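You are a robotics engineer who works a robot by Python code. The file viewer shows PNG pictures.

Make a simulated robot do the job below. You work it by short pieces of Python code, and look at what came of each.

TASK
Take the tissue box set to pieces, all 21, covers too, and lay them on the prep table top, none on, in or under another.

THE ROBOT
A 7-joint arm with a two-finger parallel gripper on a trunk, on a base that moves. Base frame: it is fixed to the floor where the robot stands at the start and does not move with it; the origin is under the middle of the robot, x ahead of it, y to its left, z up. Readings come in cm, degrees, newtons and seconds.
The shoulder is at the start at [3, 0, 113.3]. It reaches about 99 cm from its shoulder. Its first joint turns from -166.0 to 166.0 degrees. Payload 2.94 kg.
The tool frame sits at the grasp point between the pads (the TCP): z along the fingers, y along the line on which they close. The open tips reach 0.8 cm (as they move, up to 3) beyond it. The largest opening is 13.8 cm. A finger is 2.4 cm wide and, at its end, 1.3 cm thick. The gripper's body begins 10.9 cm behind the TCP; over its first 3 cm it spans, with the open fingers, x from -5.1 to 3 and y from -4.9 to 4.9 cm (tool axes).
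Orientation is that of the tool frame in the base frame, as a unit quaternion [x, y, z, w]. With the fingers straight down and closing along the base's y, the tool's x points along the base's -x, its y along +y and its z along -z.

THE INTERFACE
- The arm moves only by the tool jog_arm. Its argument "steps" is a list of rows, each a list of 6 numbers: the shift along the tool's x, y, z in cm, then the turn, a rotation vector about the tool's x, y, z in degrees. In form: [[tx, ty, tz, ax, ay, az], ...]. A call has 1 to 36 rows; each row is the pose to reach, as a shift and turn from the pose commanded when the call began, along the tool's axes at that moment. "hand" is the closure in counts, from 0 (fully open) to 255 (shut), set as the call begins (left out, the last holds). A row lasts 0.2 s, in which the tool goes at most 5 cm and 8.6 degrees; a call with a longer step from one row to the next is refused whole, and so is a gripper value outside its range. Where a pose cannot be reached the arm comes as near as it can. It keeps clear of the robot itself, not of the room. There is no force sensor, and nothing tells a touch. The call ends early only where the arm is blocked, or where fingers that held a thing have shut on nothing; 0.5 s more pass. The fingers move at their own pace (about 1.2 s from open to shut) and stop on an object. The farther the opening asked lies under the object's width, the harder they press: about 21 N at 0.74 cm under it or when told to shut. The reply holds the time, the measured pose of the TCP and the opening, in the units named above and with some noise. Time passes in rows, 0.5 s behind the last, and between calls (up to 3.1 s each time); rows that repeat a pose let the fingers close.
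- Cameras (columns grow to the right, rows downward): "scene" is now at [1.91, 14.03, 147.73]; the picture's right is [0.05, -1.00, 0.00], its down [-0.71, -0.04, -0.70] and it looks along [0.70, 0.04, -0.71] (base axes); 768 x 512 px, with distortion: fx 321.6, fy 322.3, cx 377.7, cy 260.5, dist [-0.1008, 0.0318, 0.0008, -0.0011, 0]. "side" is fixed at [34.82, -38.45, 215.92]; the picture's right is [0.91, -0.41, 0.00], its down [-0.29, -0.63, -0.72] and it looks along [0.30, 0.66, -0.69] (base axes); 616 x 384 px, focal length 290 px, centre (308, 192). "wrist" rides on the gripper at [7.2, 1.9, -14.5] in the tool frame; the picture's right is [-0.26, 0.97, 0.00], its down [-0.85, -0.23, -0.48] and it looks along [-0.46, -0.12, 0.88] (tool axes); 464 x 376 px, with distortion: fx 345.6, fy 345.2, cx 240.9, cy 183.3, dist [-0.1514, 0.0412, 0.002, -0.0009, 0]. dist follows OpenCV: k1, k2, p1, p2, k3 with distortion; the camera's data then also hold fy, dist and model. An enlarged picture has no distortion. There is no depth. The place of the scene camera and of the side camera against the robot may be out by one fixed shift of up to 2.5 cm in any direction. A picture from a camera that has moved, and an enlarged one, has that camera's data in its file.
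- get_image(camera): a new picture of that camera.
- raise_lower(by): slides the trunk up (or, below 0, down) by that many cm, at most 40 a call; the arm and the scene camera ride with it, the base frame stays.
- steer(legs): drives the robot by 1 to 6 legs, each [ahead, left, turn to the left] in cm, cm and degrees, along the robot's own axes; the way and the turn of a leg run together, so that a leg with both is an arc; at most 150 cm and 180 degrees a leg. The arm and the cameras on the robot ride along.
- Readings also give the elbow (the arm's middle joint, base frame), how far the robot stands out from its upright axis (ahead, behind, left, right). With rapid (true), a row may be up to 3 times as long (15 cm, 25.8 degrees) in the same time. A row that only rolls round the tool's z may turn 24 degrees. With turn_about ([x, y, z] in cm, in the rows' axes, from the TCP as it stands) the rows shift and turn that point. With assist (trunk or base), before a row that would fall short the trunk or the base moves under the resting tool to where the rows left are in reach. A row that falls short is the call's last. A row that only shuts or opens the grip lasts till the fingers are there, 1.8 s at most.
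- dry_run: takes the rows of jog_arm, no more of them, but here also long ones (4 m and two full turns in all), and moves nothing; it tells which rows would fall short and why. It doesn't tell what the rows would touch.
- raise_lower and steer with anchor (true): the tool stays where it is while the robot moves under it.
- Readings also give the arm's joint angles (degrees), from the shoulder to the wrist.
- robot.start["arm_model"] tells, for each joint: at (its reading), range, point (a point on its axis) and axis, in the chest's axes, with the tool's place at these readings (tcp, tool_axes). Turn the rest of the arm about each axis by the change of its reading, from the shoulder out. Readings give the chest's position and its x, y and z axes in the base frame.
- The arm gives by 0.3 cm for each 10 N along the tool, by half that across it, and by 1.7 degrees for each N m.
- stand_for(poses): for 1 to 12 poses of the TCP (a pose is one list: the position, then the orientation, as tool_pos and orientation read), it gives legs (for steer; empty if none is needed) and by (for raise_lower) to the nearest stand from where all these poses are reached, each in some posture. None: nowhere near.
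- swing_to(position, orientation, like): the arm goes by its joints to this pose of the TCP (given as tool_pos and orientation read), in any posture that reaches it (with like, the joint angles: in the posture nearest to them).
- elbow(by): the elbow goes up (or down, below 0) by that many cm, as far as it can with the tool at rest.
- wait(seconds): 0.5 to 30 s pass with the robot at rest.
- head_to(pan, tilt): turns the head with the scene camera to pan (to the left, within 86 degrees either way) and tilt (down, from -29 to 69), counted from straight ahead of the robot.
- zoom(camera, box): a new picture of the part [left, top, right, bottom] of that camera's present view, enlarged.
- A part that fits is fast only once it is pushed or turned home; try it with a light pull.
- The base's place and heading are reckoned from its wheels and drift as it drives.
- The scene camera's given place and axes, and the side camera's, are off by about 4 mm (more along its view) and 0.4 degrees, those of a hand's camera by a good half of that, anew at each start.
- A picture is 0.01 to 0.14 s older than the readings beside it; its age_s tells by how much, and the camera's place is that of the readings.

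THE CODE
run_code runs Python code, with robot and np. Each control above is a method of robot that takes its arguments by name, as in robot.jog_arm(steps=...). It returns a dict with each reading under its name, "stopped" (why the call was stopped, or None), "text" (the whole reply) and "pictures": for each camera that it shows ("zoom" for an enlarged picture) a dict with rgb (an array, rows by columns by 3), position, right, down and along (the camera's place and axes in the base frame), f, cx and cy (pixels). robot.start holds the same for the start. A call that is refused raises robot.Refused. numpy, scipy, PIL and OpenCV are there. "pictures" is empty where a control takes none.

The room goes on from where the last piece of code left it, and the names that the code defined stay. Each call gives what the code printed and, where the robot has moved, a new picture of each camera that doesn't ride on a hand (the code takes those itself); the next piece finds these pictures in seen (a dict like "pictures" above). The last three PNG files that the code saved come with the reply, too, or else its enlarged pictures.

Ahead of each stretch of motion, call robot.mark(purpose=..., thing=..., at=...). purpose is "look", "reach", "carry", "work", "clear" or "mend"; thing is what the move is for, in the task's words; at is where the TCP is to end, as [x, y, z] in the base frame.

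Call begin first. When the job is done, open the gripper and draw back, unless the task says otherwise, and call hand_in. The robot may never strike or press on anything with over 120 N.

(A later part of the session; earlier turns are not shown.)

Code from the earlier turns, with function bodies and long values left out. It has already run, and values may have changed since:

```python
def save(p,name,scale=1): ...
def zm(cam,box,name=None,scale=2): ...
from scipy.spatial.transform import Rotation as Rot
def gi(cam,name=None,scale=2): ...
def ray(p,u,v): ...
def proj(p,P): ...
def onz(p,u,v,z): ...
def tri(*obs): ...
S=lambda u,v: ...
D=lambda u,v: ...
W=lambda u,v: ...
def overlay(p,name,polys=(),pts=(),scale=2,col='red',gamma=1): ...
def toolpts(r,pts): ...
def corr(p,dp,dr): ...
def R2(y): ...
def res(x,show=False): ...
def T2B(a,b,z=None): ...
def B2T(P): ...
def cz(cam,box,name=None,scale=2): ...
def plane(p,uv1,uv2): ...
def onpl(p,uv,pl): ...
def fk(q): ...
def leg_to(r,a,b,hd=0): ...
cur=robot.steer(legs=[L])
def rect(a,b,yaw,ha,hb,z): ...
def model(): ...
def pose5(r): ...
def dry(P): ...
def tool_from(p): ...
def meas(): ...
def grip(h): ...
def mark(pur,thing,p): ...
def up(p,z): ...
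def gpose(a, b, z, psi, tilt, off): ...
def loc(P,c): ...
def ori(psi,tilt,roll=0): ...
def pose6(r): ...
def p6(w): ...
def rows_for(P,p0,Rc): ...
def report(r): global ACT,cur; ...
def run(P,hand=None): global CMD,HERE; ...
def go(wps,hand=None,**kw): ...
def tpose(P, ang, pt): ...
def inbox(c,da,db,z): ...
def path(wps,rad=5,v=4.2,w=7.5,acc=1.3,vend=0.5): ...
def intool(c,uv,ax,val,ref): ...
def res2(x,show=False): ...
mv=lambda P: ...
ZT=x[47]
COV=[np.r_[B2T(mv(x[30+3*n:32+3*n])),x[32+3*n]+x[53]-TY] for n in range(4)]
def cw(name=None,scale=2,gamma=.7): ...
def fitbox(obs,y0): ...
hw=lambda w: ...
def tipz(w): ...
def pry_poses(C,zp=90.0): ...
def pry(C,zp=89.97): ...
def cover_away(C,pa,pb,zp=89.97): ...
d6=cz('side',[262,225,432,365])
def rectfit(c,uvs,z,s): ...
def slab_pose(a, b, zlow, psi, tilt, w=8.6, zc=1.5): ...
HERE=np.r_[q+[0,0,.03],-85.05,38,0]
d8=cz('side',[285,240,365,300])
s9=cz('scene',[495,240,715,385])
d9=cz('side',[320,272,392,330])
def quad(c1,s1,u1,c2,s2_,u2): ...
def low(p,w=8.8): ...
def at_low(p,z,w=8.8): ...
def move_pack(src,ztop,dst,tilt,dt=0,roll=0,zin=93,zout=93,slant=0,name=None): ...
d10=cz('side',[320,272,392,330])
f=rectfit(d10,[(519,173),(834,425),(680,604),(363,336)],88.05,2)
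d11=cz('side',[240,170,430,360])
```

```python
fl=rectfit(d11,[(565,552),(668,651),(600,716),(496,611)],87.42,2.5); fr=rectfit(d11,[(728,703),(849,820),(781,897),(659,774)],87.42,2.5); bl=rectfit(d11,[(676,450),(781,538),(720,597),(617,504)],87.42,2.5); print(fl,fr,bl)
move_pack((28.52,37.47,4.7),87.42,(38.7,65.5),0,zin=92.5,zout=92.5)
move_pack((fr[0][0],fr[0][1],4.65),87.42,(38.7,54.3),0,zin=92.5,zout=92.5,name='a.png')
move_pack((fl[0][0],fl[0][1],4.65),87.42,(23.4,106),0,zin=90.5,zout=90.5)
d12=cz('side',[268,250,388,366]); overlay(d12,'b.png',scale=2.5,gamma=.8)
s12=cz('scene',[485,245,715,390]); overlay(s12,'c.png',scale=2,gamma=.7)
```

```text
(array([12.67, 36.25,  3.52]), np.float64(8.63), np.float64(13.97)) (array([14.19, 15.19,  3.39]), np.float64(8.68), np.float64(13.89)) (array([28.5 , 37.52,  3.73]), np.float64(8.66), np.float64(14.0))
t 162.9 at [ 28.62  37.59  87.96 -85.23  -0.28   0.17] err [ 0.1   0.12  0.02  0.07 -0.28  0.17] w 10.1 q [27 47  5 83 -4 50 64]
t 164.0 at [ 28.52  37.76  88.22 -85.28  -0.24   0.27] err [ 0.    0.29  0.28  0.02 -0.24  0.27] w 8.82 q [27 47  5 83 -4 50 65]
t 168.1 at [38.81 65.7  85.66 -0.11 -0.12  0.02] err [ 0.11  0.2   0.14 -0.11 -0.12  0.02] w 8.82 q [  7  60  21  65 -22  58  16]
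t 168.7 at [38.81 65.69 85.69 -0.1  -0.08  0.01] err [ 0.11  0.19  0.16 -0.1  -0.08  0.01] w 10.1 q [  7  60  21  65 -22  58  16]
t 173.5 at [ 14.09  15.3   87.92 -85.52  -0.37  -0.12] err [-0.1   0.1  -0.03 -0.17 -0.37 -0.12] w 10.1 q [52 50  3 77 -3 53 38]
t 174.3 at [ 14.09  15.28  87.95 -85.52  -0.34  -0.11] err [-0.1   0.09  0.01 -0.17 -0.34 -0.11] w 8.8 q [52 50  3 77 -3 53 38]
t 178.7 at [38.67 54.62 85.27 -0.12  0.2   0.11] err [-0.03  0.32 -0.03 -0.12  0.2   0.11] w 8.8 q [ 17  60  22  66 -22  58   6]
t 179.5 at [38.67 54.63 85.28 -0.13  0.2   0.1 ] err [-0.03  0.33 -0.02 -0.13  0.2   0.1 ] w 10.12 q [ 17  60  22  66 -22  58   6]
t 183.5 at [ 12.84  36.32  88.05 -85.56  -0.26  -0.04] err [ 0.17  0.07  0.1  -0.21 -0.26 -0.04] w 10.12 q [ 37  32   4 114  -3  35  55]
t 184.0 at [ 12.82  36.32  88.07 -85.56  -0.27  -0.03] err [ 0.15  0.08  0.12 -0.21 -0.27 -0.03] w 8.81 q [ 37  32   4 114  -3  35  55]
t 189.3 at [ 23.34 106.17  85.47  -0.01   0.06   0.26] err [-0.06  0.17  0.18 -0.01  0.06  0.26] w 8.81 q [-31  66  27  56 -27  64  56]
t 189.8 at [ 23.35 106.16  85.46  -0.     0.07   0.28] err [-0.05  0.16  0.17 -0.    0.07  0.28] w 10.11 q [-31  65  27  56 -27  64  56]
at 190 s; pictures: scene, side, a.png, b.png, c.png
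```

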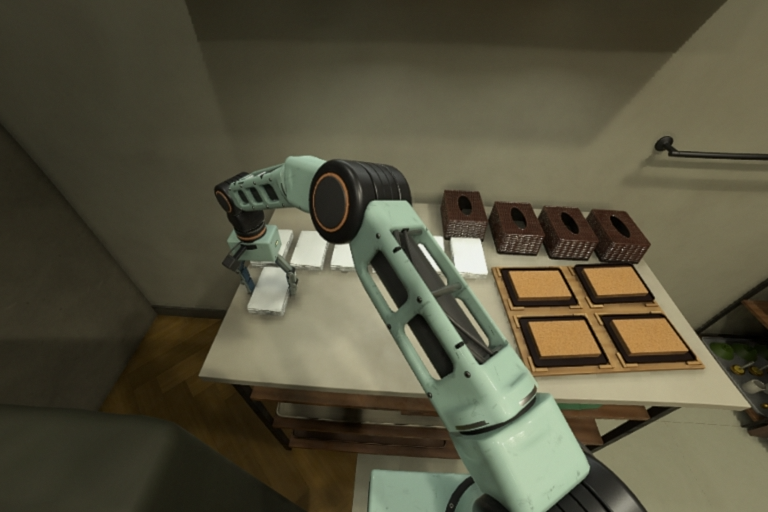

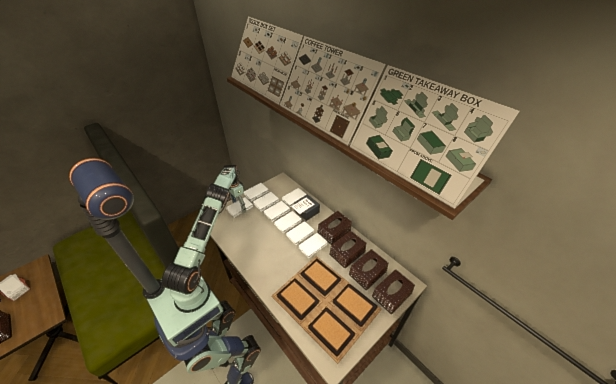

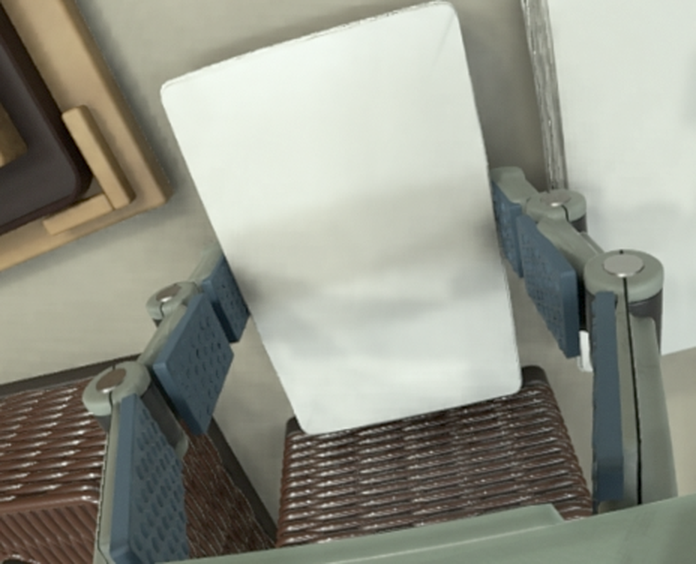

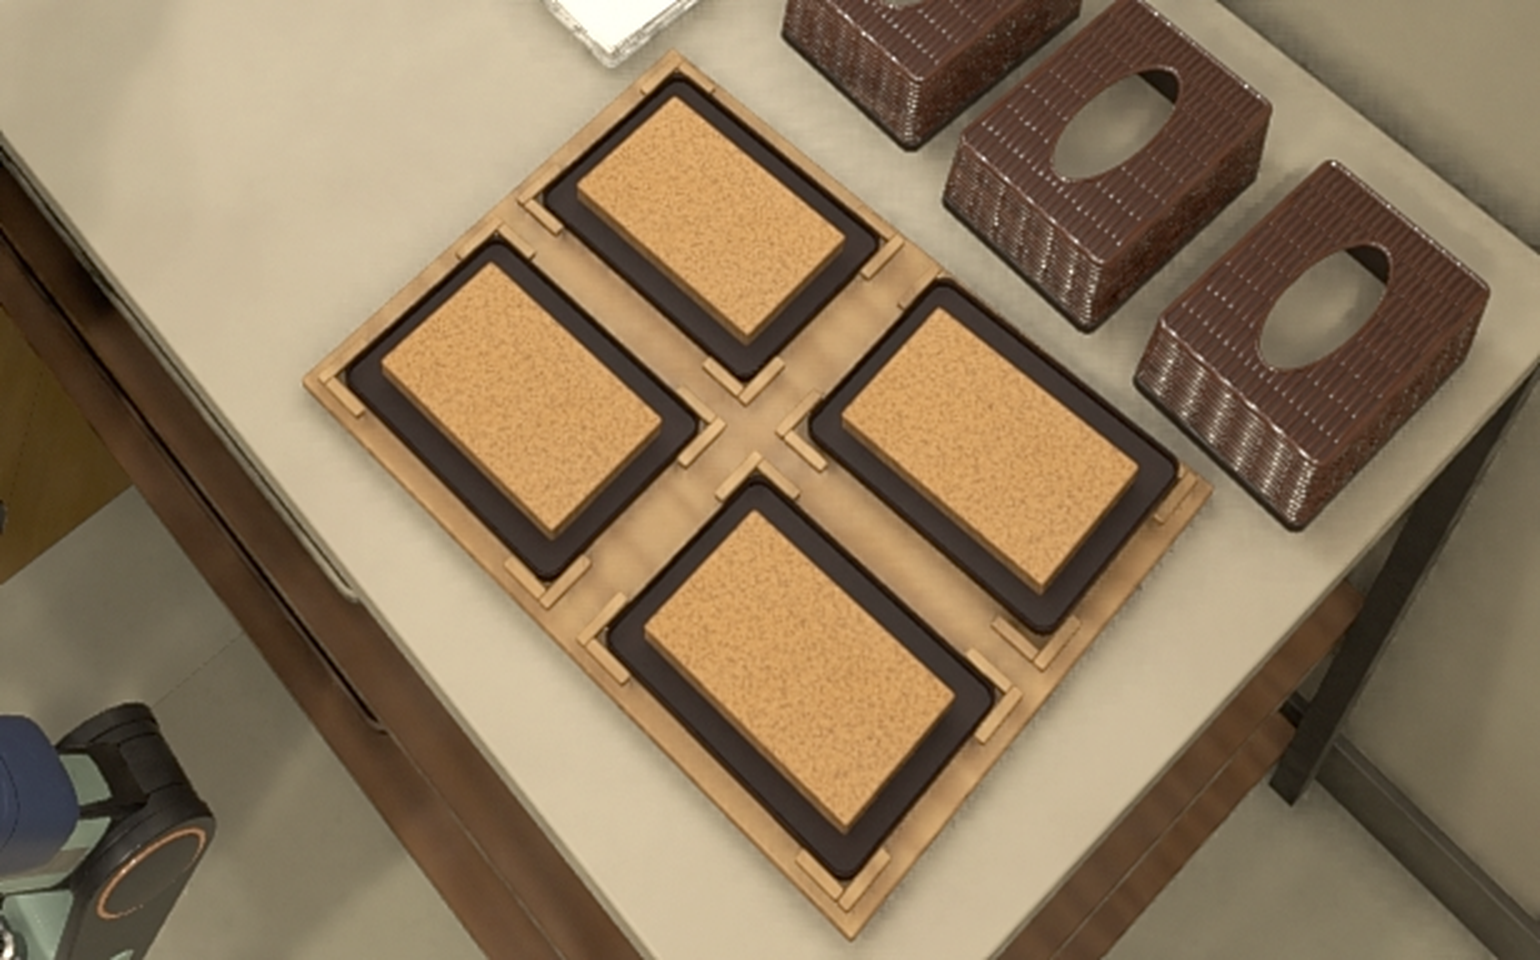

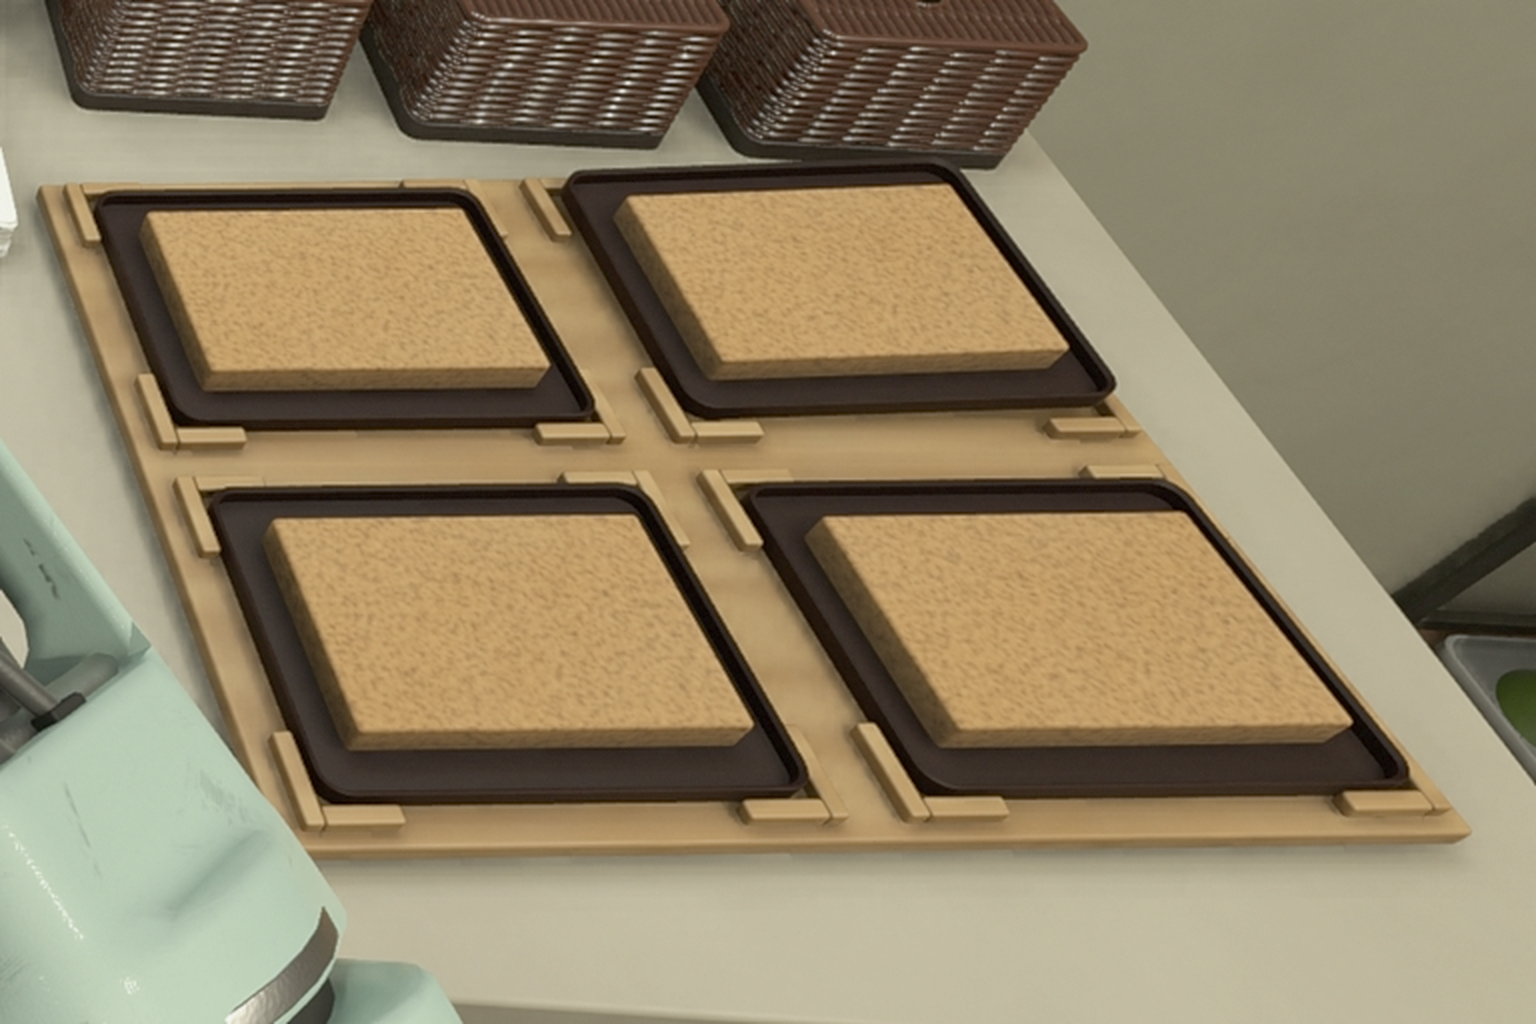

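```python
RS=[quad(s12,2,a,d12,2.5,b) for a,b in [
([(273,520),(638,515),(753,726),(358,733)],[(490,262),(661,418),(551,529),(383,361)]),
([(824,515),(1183,512),(1352,722),(960,729)],[(756,511),(954,692),(846,826),(644,627)]),
([(147,213),(463,209),(551,366),(213,371)],[(674,96),(845,236),(748,332),(577,184)]),
([(629,197),(949,184),(1069,348),(724,363)],[(938,307),(1138,464),(1042,584),(842,412)])]]
for q in RS: print(q)
print('baseFL',quad(s12,2,[(214,494),(638,487),(803,781),(325,789)],d12,2.5,[(496,240),(698,422),(546,574),(347,373)]))
print('baseBR',quad(s12,2,[(569,175),(951,162),(1113,387),(697,406)],d12,2.5,[(944,279),(1176,464),(1044,628),(809,421)]))
print('tray',[B2T(tri((s12,a/2,b/2),(d12,c/2.5,d/2.5))[0]) for a,b,c,d in[(39,187,673,50),(1471,830,851,935)]])
print('bracket top',[B2T(tri((s12,a/2,b/2),(d12,c/2.5,d/2.5))[0]) for a,b,c,d in[(848,813,552,601),(625,433,746,398),(906,814,578,638),(178,479,497,226)]])
overlay(cz('scene',[545,340,635,385]),'a.png',scale=2,gamma=.5)
```

```text
[12.65 36.29 85.07  4.41 -0.5   1.2   8.64 13.92]
[14.2  15.19 84.99  4.64 -0.02  0.36  8.78 13.87]
[28.55 37.52 85.08  4.8   0.02 -0.03  8.69 13.96]
[30.28 16.58 85.71  4.83 -2.14  3.84  8.68 13.95]
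baseFL [12.7  36.31 84.14  4.3  -0.97  0.53 12.03 16.58]
baseBR [30.57 16.52 84.9   3.72 -3.23  3.63 12.04 16.56]
tray [array([35.53, 48.41, 83.01]), array([ 7.52,  4.52, 83.18])]
bracket top [array([ 6.54, 26.35, 83.92]), array([22.35, 27.76, 84.03]), array([ 6.6 , 24.11, 83.59]), array([18.96, 46.01, 83.54])]
at 190 s; pictures: a.png
```

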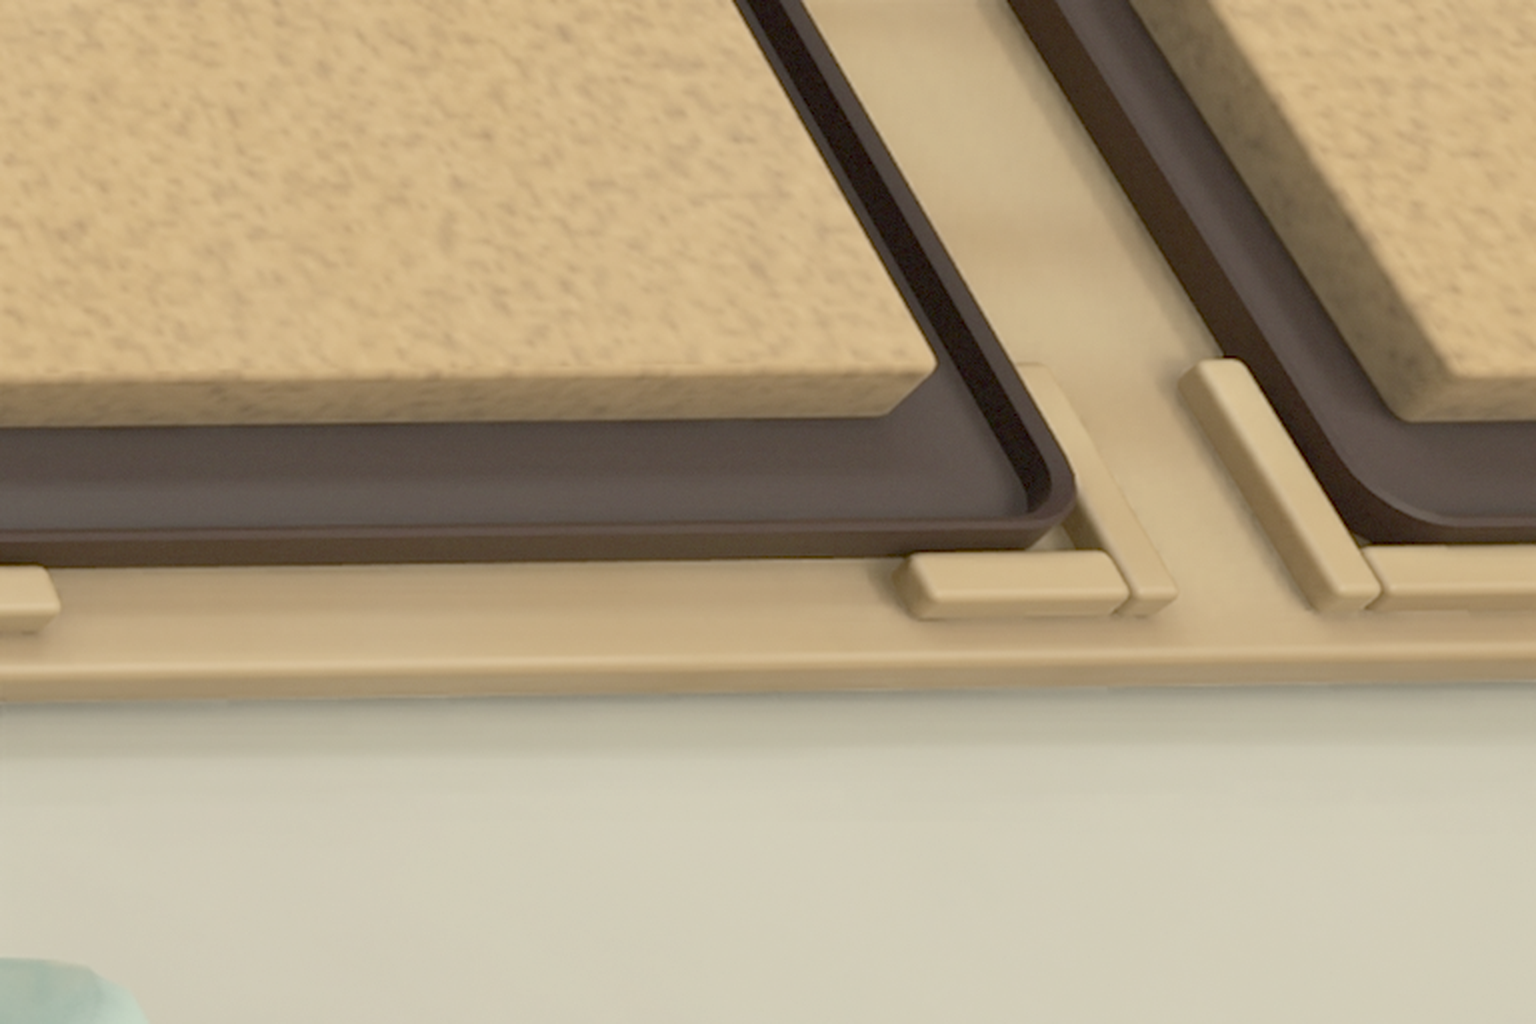

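```python
def move_riser(src,ztop,dst,tilt=0,dt=0,roll=0,zin=89.5,zout=89.5,name=None,depth=1.0):
    a,b,yaw=src
    G=slab_pose(a,b,ztop-depth,yaw-90,tilt+dt,w=8.8,zc=2.1); G[5]=roll; G[0]-=2.1*np.sin(np.radians(roll))
    mark('reach','cork riser',G); go([at_low(HERE,zin),at_low(G,zin),G],rad=[2.8,2.3],vend=.3)
    if name: cw('a.png',1.5)
    z0=ACT[2]; r=grip(hw(8.1)); assert 8.5<r['grip_width']<9.05,r['grip_width']
    Pl=slab_pose(*dst,85.0-depth-1.22+np.clip(ACT[2]-z0,0,.1),0,tilt,w=8.8,zc=2.1)
    mark('carry','cork riser',Pl); go([at_low(G,zout),at_low(Pl,zout),Pl],rad=[2.3,3],vend=.25)
    assert 8.5<cur['grip_width']<9.05
    if name: cw(name,1.5)
    mark('clear','cork riser',Pl); grip(hw(10.1))
move_riser((30.3,16.6,4.8),85.65,(23.4,93.7),tilt=4,dt=2.3,roll=3.6,zin=92,zout=92.5,name='b.png',depth=1.1)
```

```text
t 196.0 at [ 30.14  16.81  87.25 -85.44   6.24   3.55] err [-0.01 -0.02  0.   -0.24 -0.06 -0.05] w 10.11 q [40 64  4 52 -7 58 51]
t 197.1 at [ 30.14  16.8   87.28 -85.44   6.27   3.57] err [-0.01 -0.03  0.03 -0.24 -0.03 -0.03] w 8.8 q [40 64  4 52 -7 58 51]
t 203.0 at [23.17 93.88 85.58 -0.14  3.89  0.2 ] err [-0.09  0.18  0.21 -0.14 -0.11  0.2 ] w 8.8 q [-19  51  24  86 -30  46  56]
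t 203.5 at [23.17 93.88 85.56 -0.15  3.9   0.19] err [-0.08  0.18  0.2  -0.15 -0.1   0.19] w 10.11 q [-19  51  24  86 -30  46  56]
at 204 s; pictures: scene, side, a.png, b.png
```

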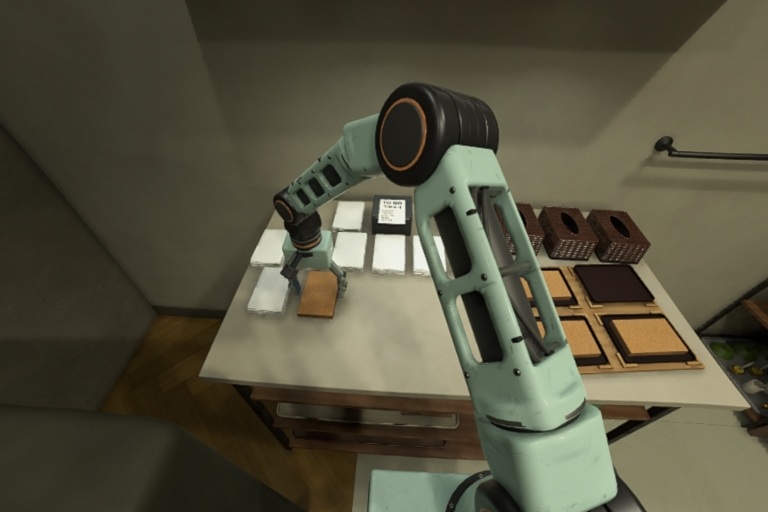

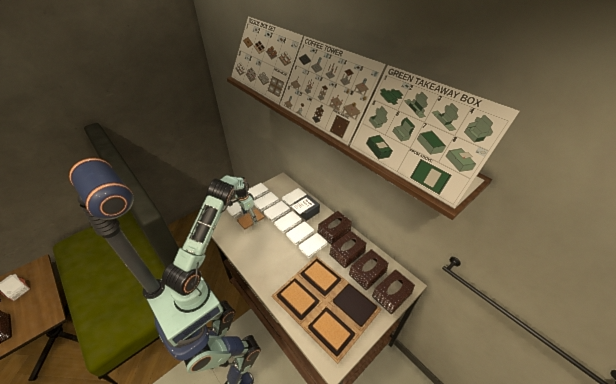

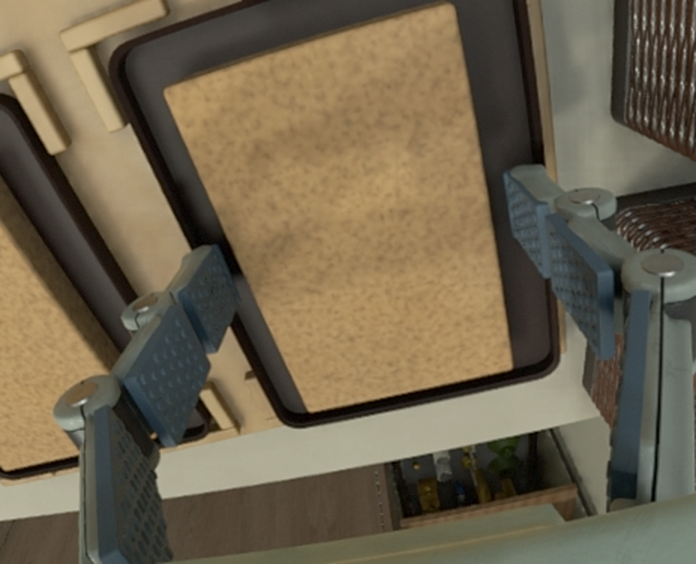

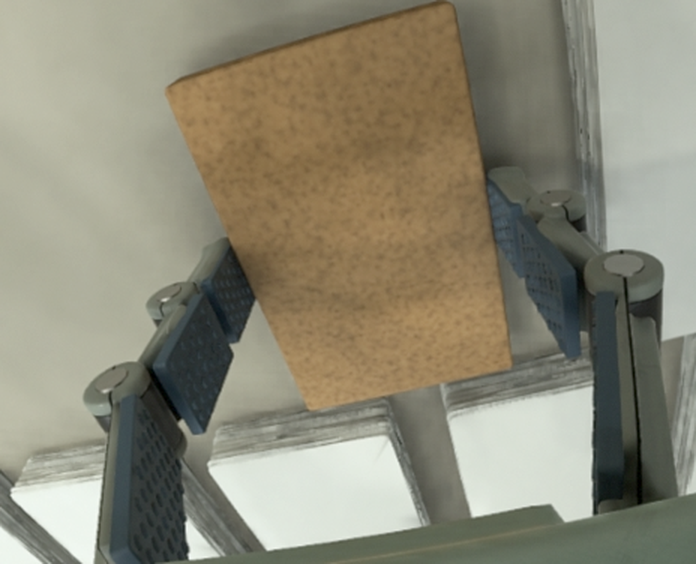

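```python
move_riser((28.56,37.52,4.7),85.0,(8.4,111.0),zin=88.5,zout=88.5)
move_riser((14.22,15.2,4.65),85.0,(8.4,99.9),zin=88.5,zout=88.5)
move_riser((12.66,36.29,4.55),85.0,(8.4,88.8),zin=88.5,zout=88.5,name='a.png')
d13=cz('side',[268,250,388,366]); overlay(d13,'b.png',[rect(*c,6.33,8.63,84.1) for c in COV[:3]],scale=2.5,gamma=.7)
s13=cz('scene',[185,180,535,413]); overlay(s13,'c.png',[rect(a,b,0,6.33,8.63,ZT) for a,b in[(23.15,57.9),(23.15,76.6),(8.15,56.4),(8.15,74.7)]],scale=2)
```

```text
t 208.1 at [ 28.63  37.58  86.67 -85.39  -0.36  -0.24] err [ 0.07  0.06  0.09 -0.09 -0.36 -0.24] w 10.11 q [28 49  6 82 -6 50 66]
t 209.2 at [ 28.63  37.58  86.69 -85.39  -0.34  -0.23] err [ 0.07  0.06  0.1  -0.09 -0.34 -0.23] w 8.8 q [28 49  6 82 -6 50 66]
t 214.5 at [  8.46 111.1   85.66   0.21  -0.12   0.12] err [ 0.06  0.1   0.28  0.21 -0.12  0.12] w 8.8 q [-40  56  28  76 -28  54  74]
t 215.1 at [  8.46 111.1   85.7    0.22  -0.08   0.13] err [ 0.06  0.1   0.32  0.22 -0.08  0.13] w 10.11 q [-40  56  28  76 -28  54  74]
t 221.3 at [ 14.28  15.07  86.69 -85.19  -0.16  -0.11] err [ 0.06 -0.13  0.11  0.16 -0.16 -0.11] w 10.11 q [52 52  3 77 -4 52 38]
t 222.4 at [ 14.27  15.08  86.73 -85.19  -0.13  -0.1 ] err [ 0.05 -0.12  0.14  0.16 -0.13 -0.1 ] w 8.81 q [52 52  3 77 -4 52 38]
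t 228.1 at [  8.33 100.    85.57  -0.06   0.01   0.26] err [-0.07  0.1   0.17 -0.06  0.01  0.26] w 8.81 q [-30  45  27  99 -28  42  71]
t 228.6 at [  8.33 100.    85.57  -0.06   0.01   0.26] err [-0.07  0.1   0.17 -0.06  0.01  0.26] w 10.14 q [-30  45  27  99 -28  42  71]
t 233.4 at [ 12.8   36.4   86.46 -85.56  -0.08  -0.14] err [ 0.14  0.11 -0.13 -0.11 -0.08 -0.14] w 10.14 q [ 37  34   4 114  -4  33  56]
t 234.4 at [ 12.81  36.4   86.46 -85.57  -0.06  -0.15] err [ 0.15  0.11 -0.13 -0.12 -0.06 -0.15] w 8.79 q [ 37  34   4 114  -4  33  56]
t 238.8 at [ 8.39 88.95 85.51 -0.06 -0.14  0.21] err [-0.01  0.15  0.14 -0.06 -0.14  0.21] w 8.79 q [-18  37  27 116 -29  33  65]
t 239.6 at [ 8.39 88.84 85.63 -0.17 -0.13  0.26] err [-0.01  0.04  0.26 -0.17 -0.13  0.26] w 10.1 q [-18  37  27 116 -29  34  65]
at 240 s; pictures: scene, side, a.png, b.png, c.png
```

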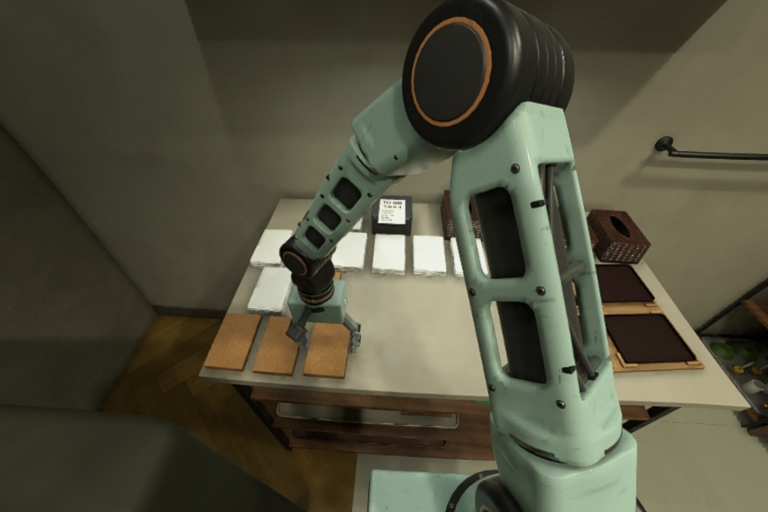

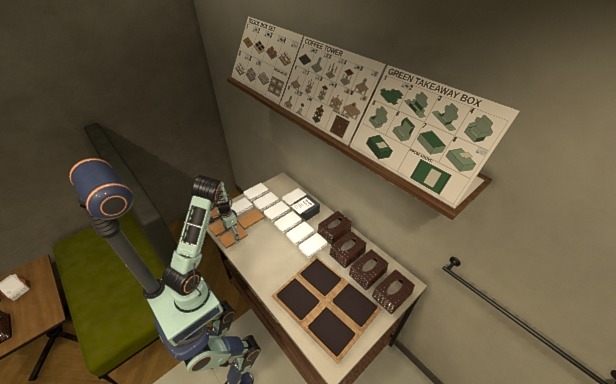

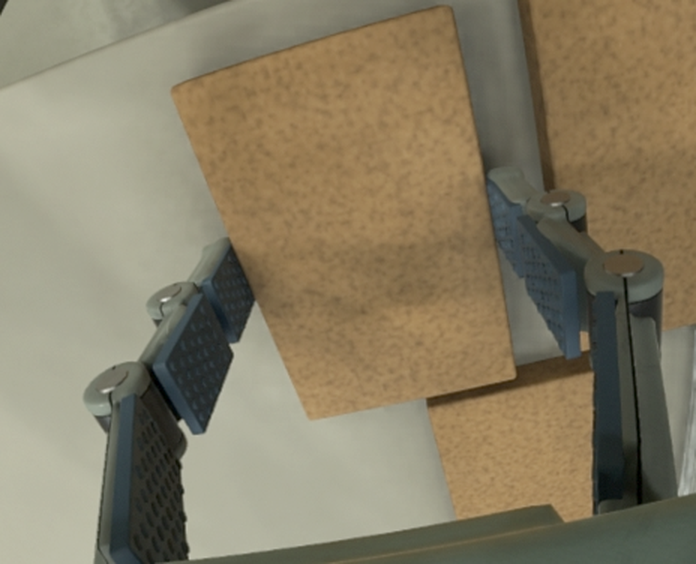

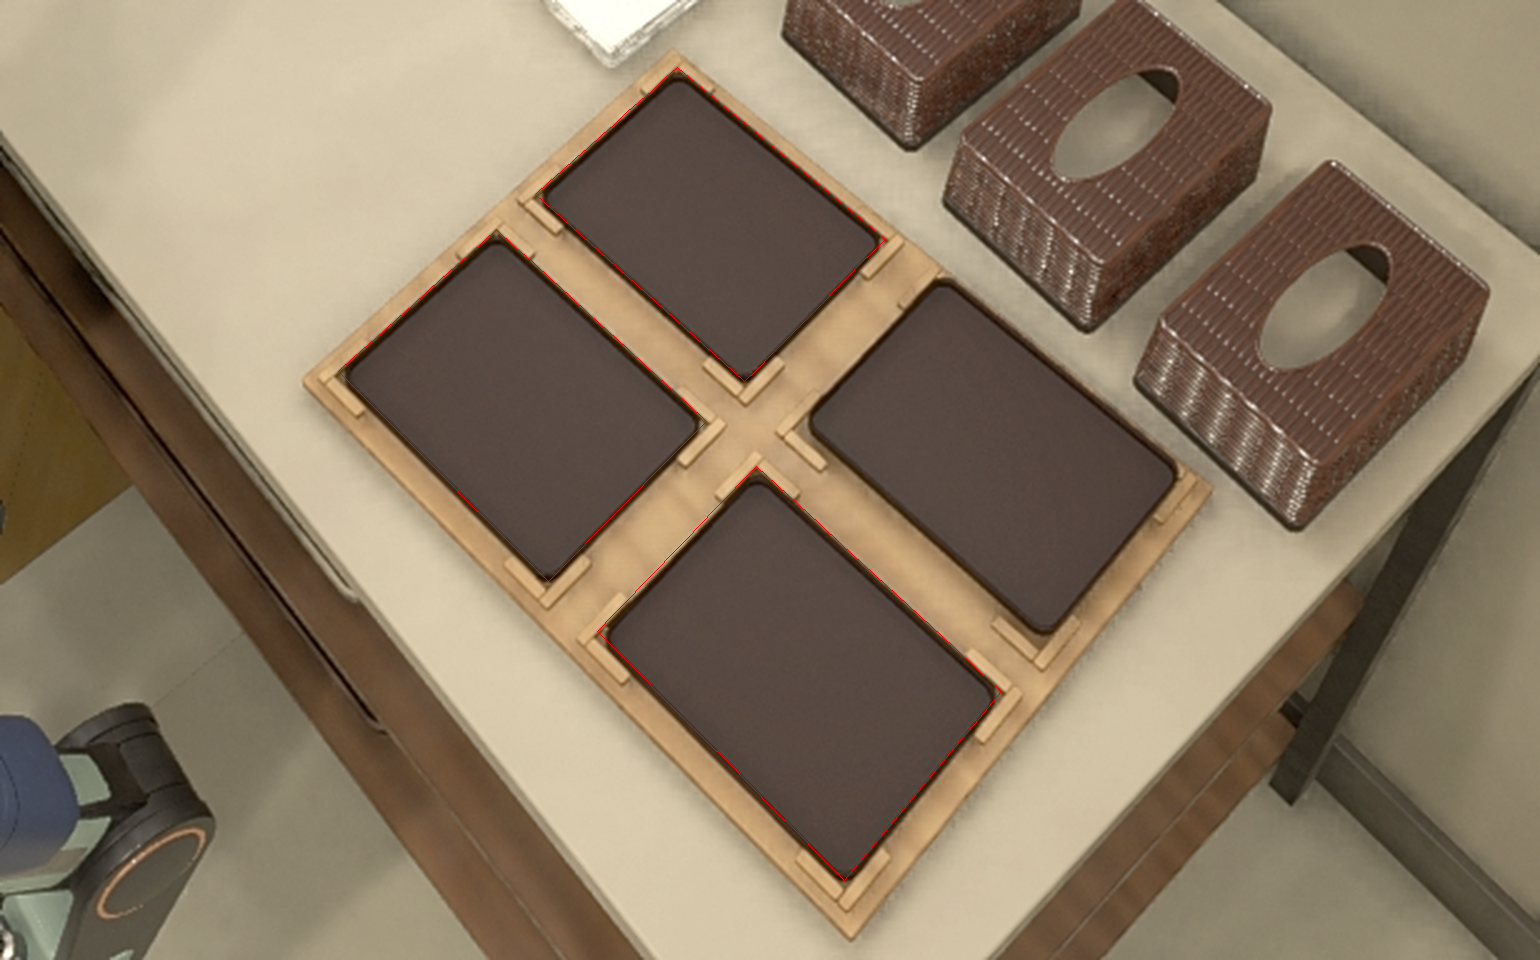

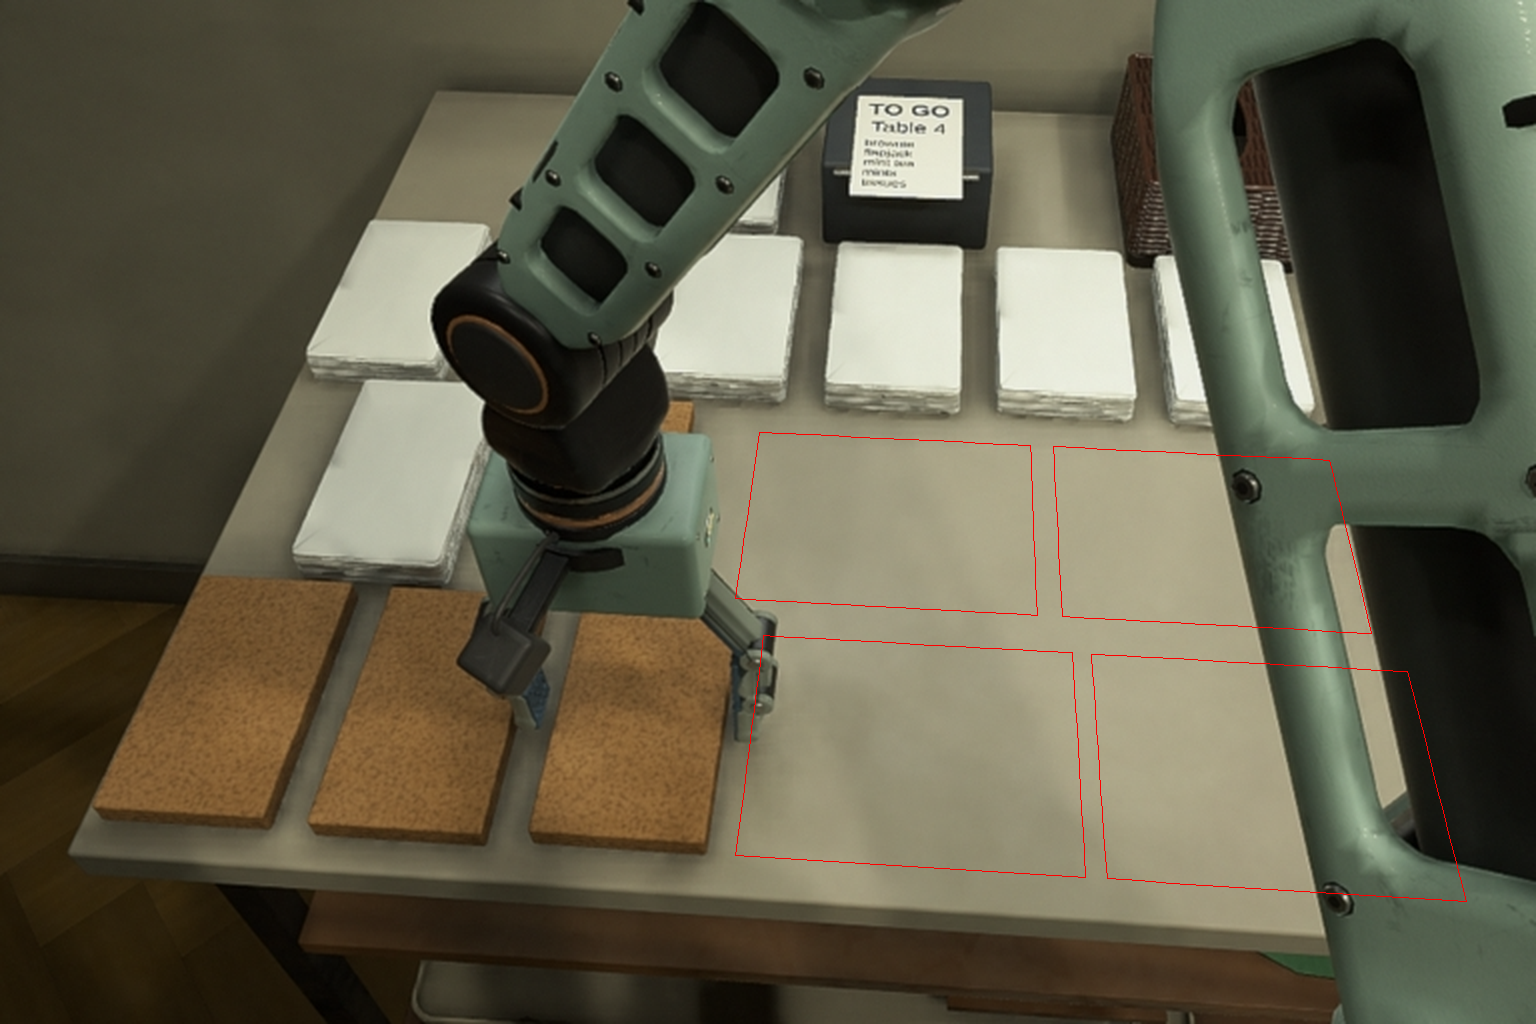

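```python
WB=12.65
def base_pose(a,b,zlow,yaw,tilt=0,roll=0):
    G=slab_pose(a,b,zlow,yaw-90,tilt,w=WB,zc=1.0); G[5]=roll; G[0]-=.9*np.sin(np.radians(roll)); return G
Bs=[np.array([12.72,36.3,4.55]),np.array([14.36,15.28,4.6]),np.array([28.68,37.6,4.6]),np.array([30.6,16.52,4.6])]
G=base_pose(*Bs[2][:2],83.2,Bs[2][2])
go([up(HERE,HERE[2]+3)])
mark('reach','base',G)
go([up(HERE,90.5),up(G,90.5),up(G,87)],hand=0,rad=[1.8,2.5])
ca=cw(); overlay(ca,'a.png',[rect(*c,6.33,8.63,84.1) for c in Bs],scale=3,gamma=.55)
```

```text
t 240.5 at [ 8.34 88.89 88.46 -0.05 -0.09  0.21] err [-0.06  0.09  0.09 -0.05 -0.09  0.21] w 10.1 q [-16  33  29 116 -26  37  63]
t 244.8 at [ 28.7   37.64  86.92 -85.48  -0.26  -0.16] err [ 0.02  0.04 -0.08 -0.08 -0.26 -0.16] w 13.81 q [28 49  6 82 -5 50 66]
at 245 s; pictures: scene, side, a.png
```

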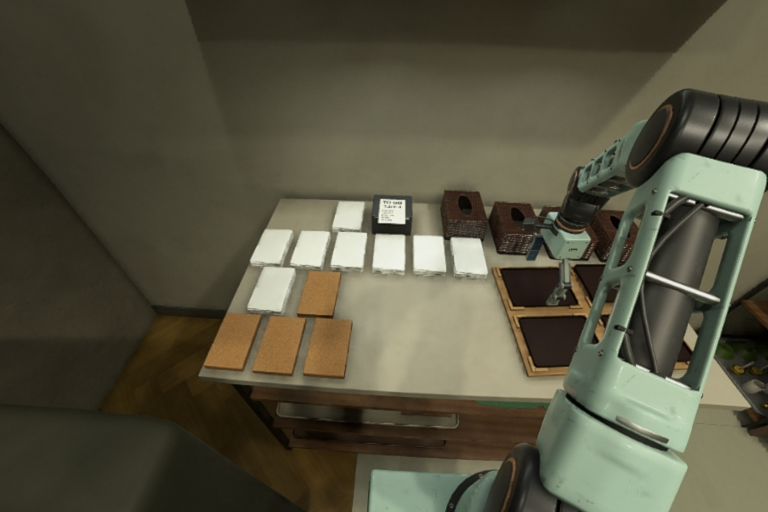

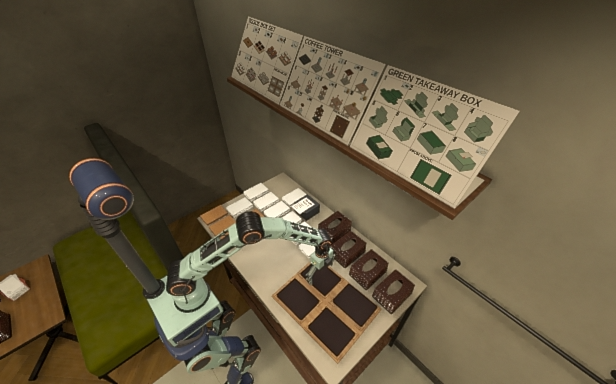

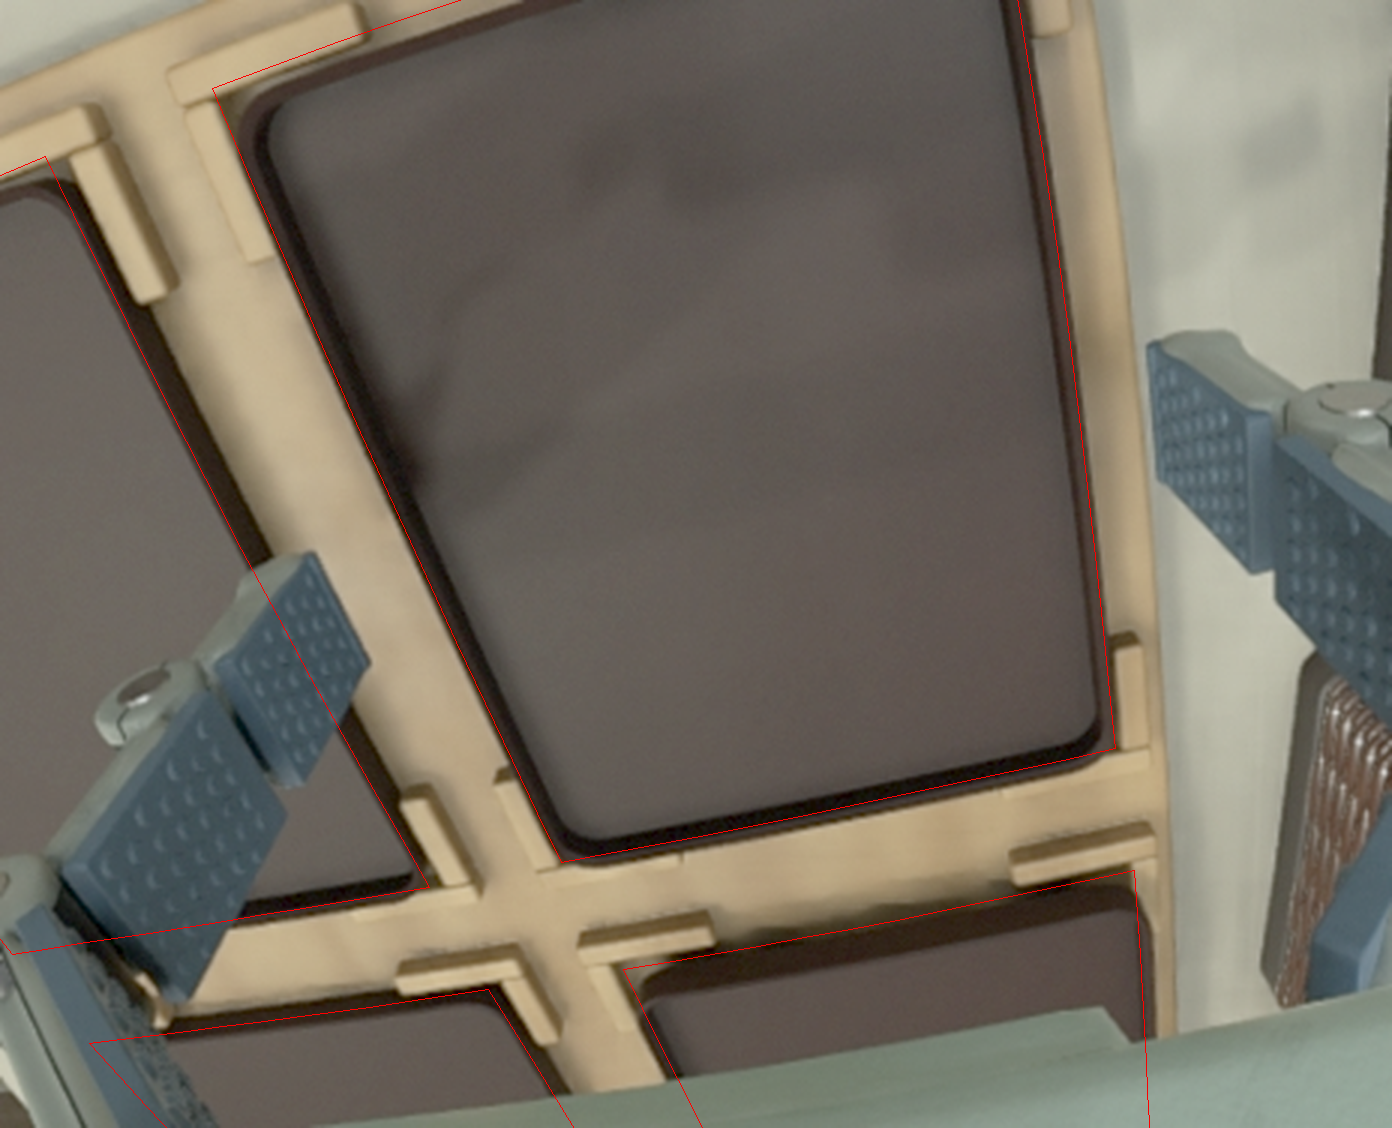

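```python
for q in Bs: q[:2]+=[.08,-.25]
def take_base(G,dst,tilt=0,zl=83.2,zout=88,name='a.png'):
    z0=ACT[2]; r=grip(hw(12.0)); assert 12.35<r['grip_width']<13.0,r['grip_width']
    Pl=base_pose(*dst,zl-.87+np.clip(ACT[2]-G[2],-.1,.15),0,tilt)
    mark('carry','base',Pl); go([up(G,zout+1.4),up(Pl,zout+1.4),Pl],rad=[2.2,2.5],vend=.25)
    assert 12.35<cur['grip_width']<13.0
    cw(name,1.5,.55)
    mark('clear','base',Pl); grip(0)
G=base_pose(*Bs[2][:2],83.2,Bs[2][2])
go([G],acc=.6,vend=.25)
take_base(G,(23.1,76.7))
```

```text
t 245.9 at [ 28.9   37.4   84.62 -85.5   -0.23  -0.02] err [ 0.14  0.05  0.04 -0.1  -0.23 -0.02] w 13.81 q [28 51  5 82 -6 48 65]
t 247.1 at [ 28.94  37.38  84.72 -85.42  -0.25  -0.2 ] err [ 0.18  0.03  0.13 -0.02 -0.25 -0.2 ] w 12.77 q [28 51  5 81 -6 48 65]
t 250.6 at [ 23.25  76.83  84.   -89.77  -0.3    0.16] err [ 0.15  0.13  0.15  0.23 -0.3   0.16] w 12.77 q [-14  43   6 101  -6  36 113]
t 251.1 at [ 23.2   76.88  84.   -90.35  -0.26   0.2 ] err [ 0.1   0.18  0.15 -0.35 -0.26  0.2 ] w 13.79 q [-14  43   6 102  -6  36 114]
at 251 s; pictures: scene, side, a.png
```

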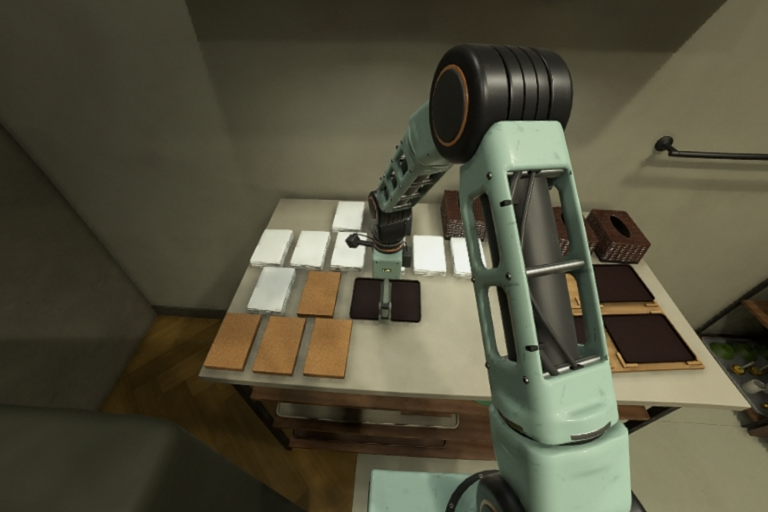

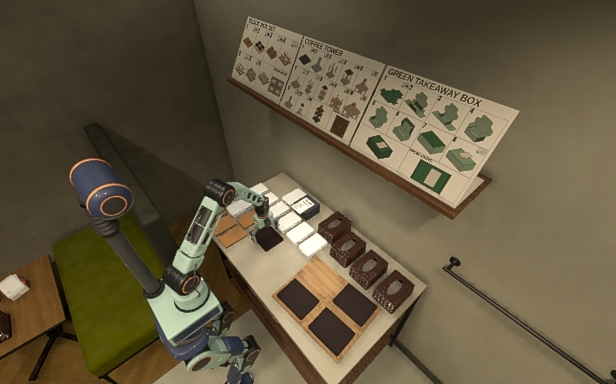

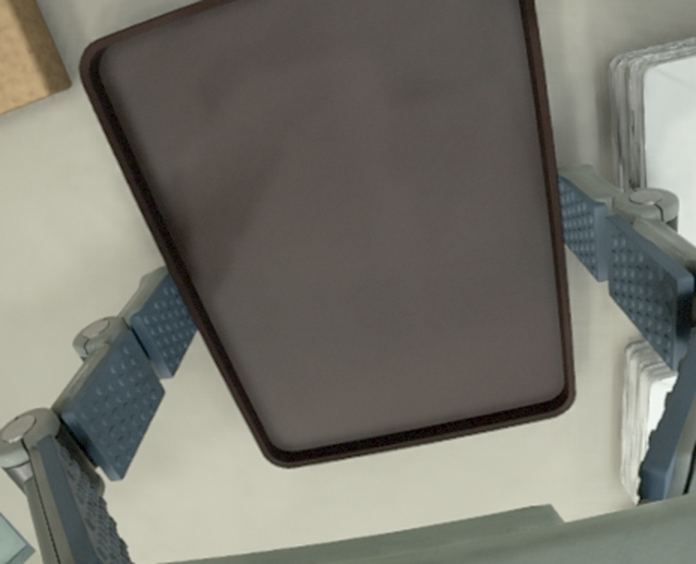

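```python
G=base_pose(Bs[3][0]-.05,Bs[3][1],83.8,Bs[3][2],tilt=2+2.4,roll=3.6)
mark('reach','base',G)
go([up(HERE,90),up(G,91.5),up(G,87.3)],rad=[2.5,2.5])
ca=cw()
Rb=Rot.from_euler('ZXY',[4.6,-2.4,-3.6],degrees=True)
poly=[T2B(*(np.r_[Bs[3][:2],84.8]+Rb.apply([i*6.38,j*8.66,0]))) for i,j in[(-1,-1),(-1,1),(1,1),(1,-1)]]
overlay(ca,'a.png',[poly,rect(*Bs[1],6.38,8.66,84.1)],scale=2.5,gamma=.55)
```

```text
t 255.5 at [ 30.69  16.5   87.36 -85.44   4.15   3.55] err [ 0.12  0.16  0.06 -0.04 -0.25 -0.05] w 13.79 q [41 67  5 46 -6 62 49]
at 255 s; pictures: scene, side, a.png
```

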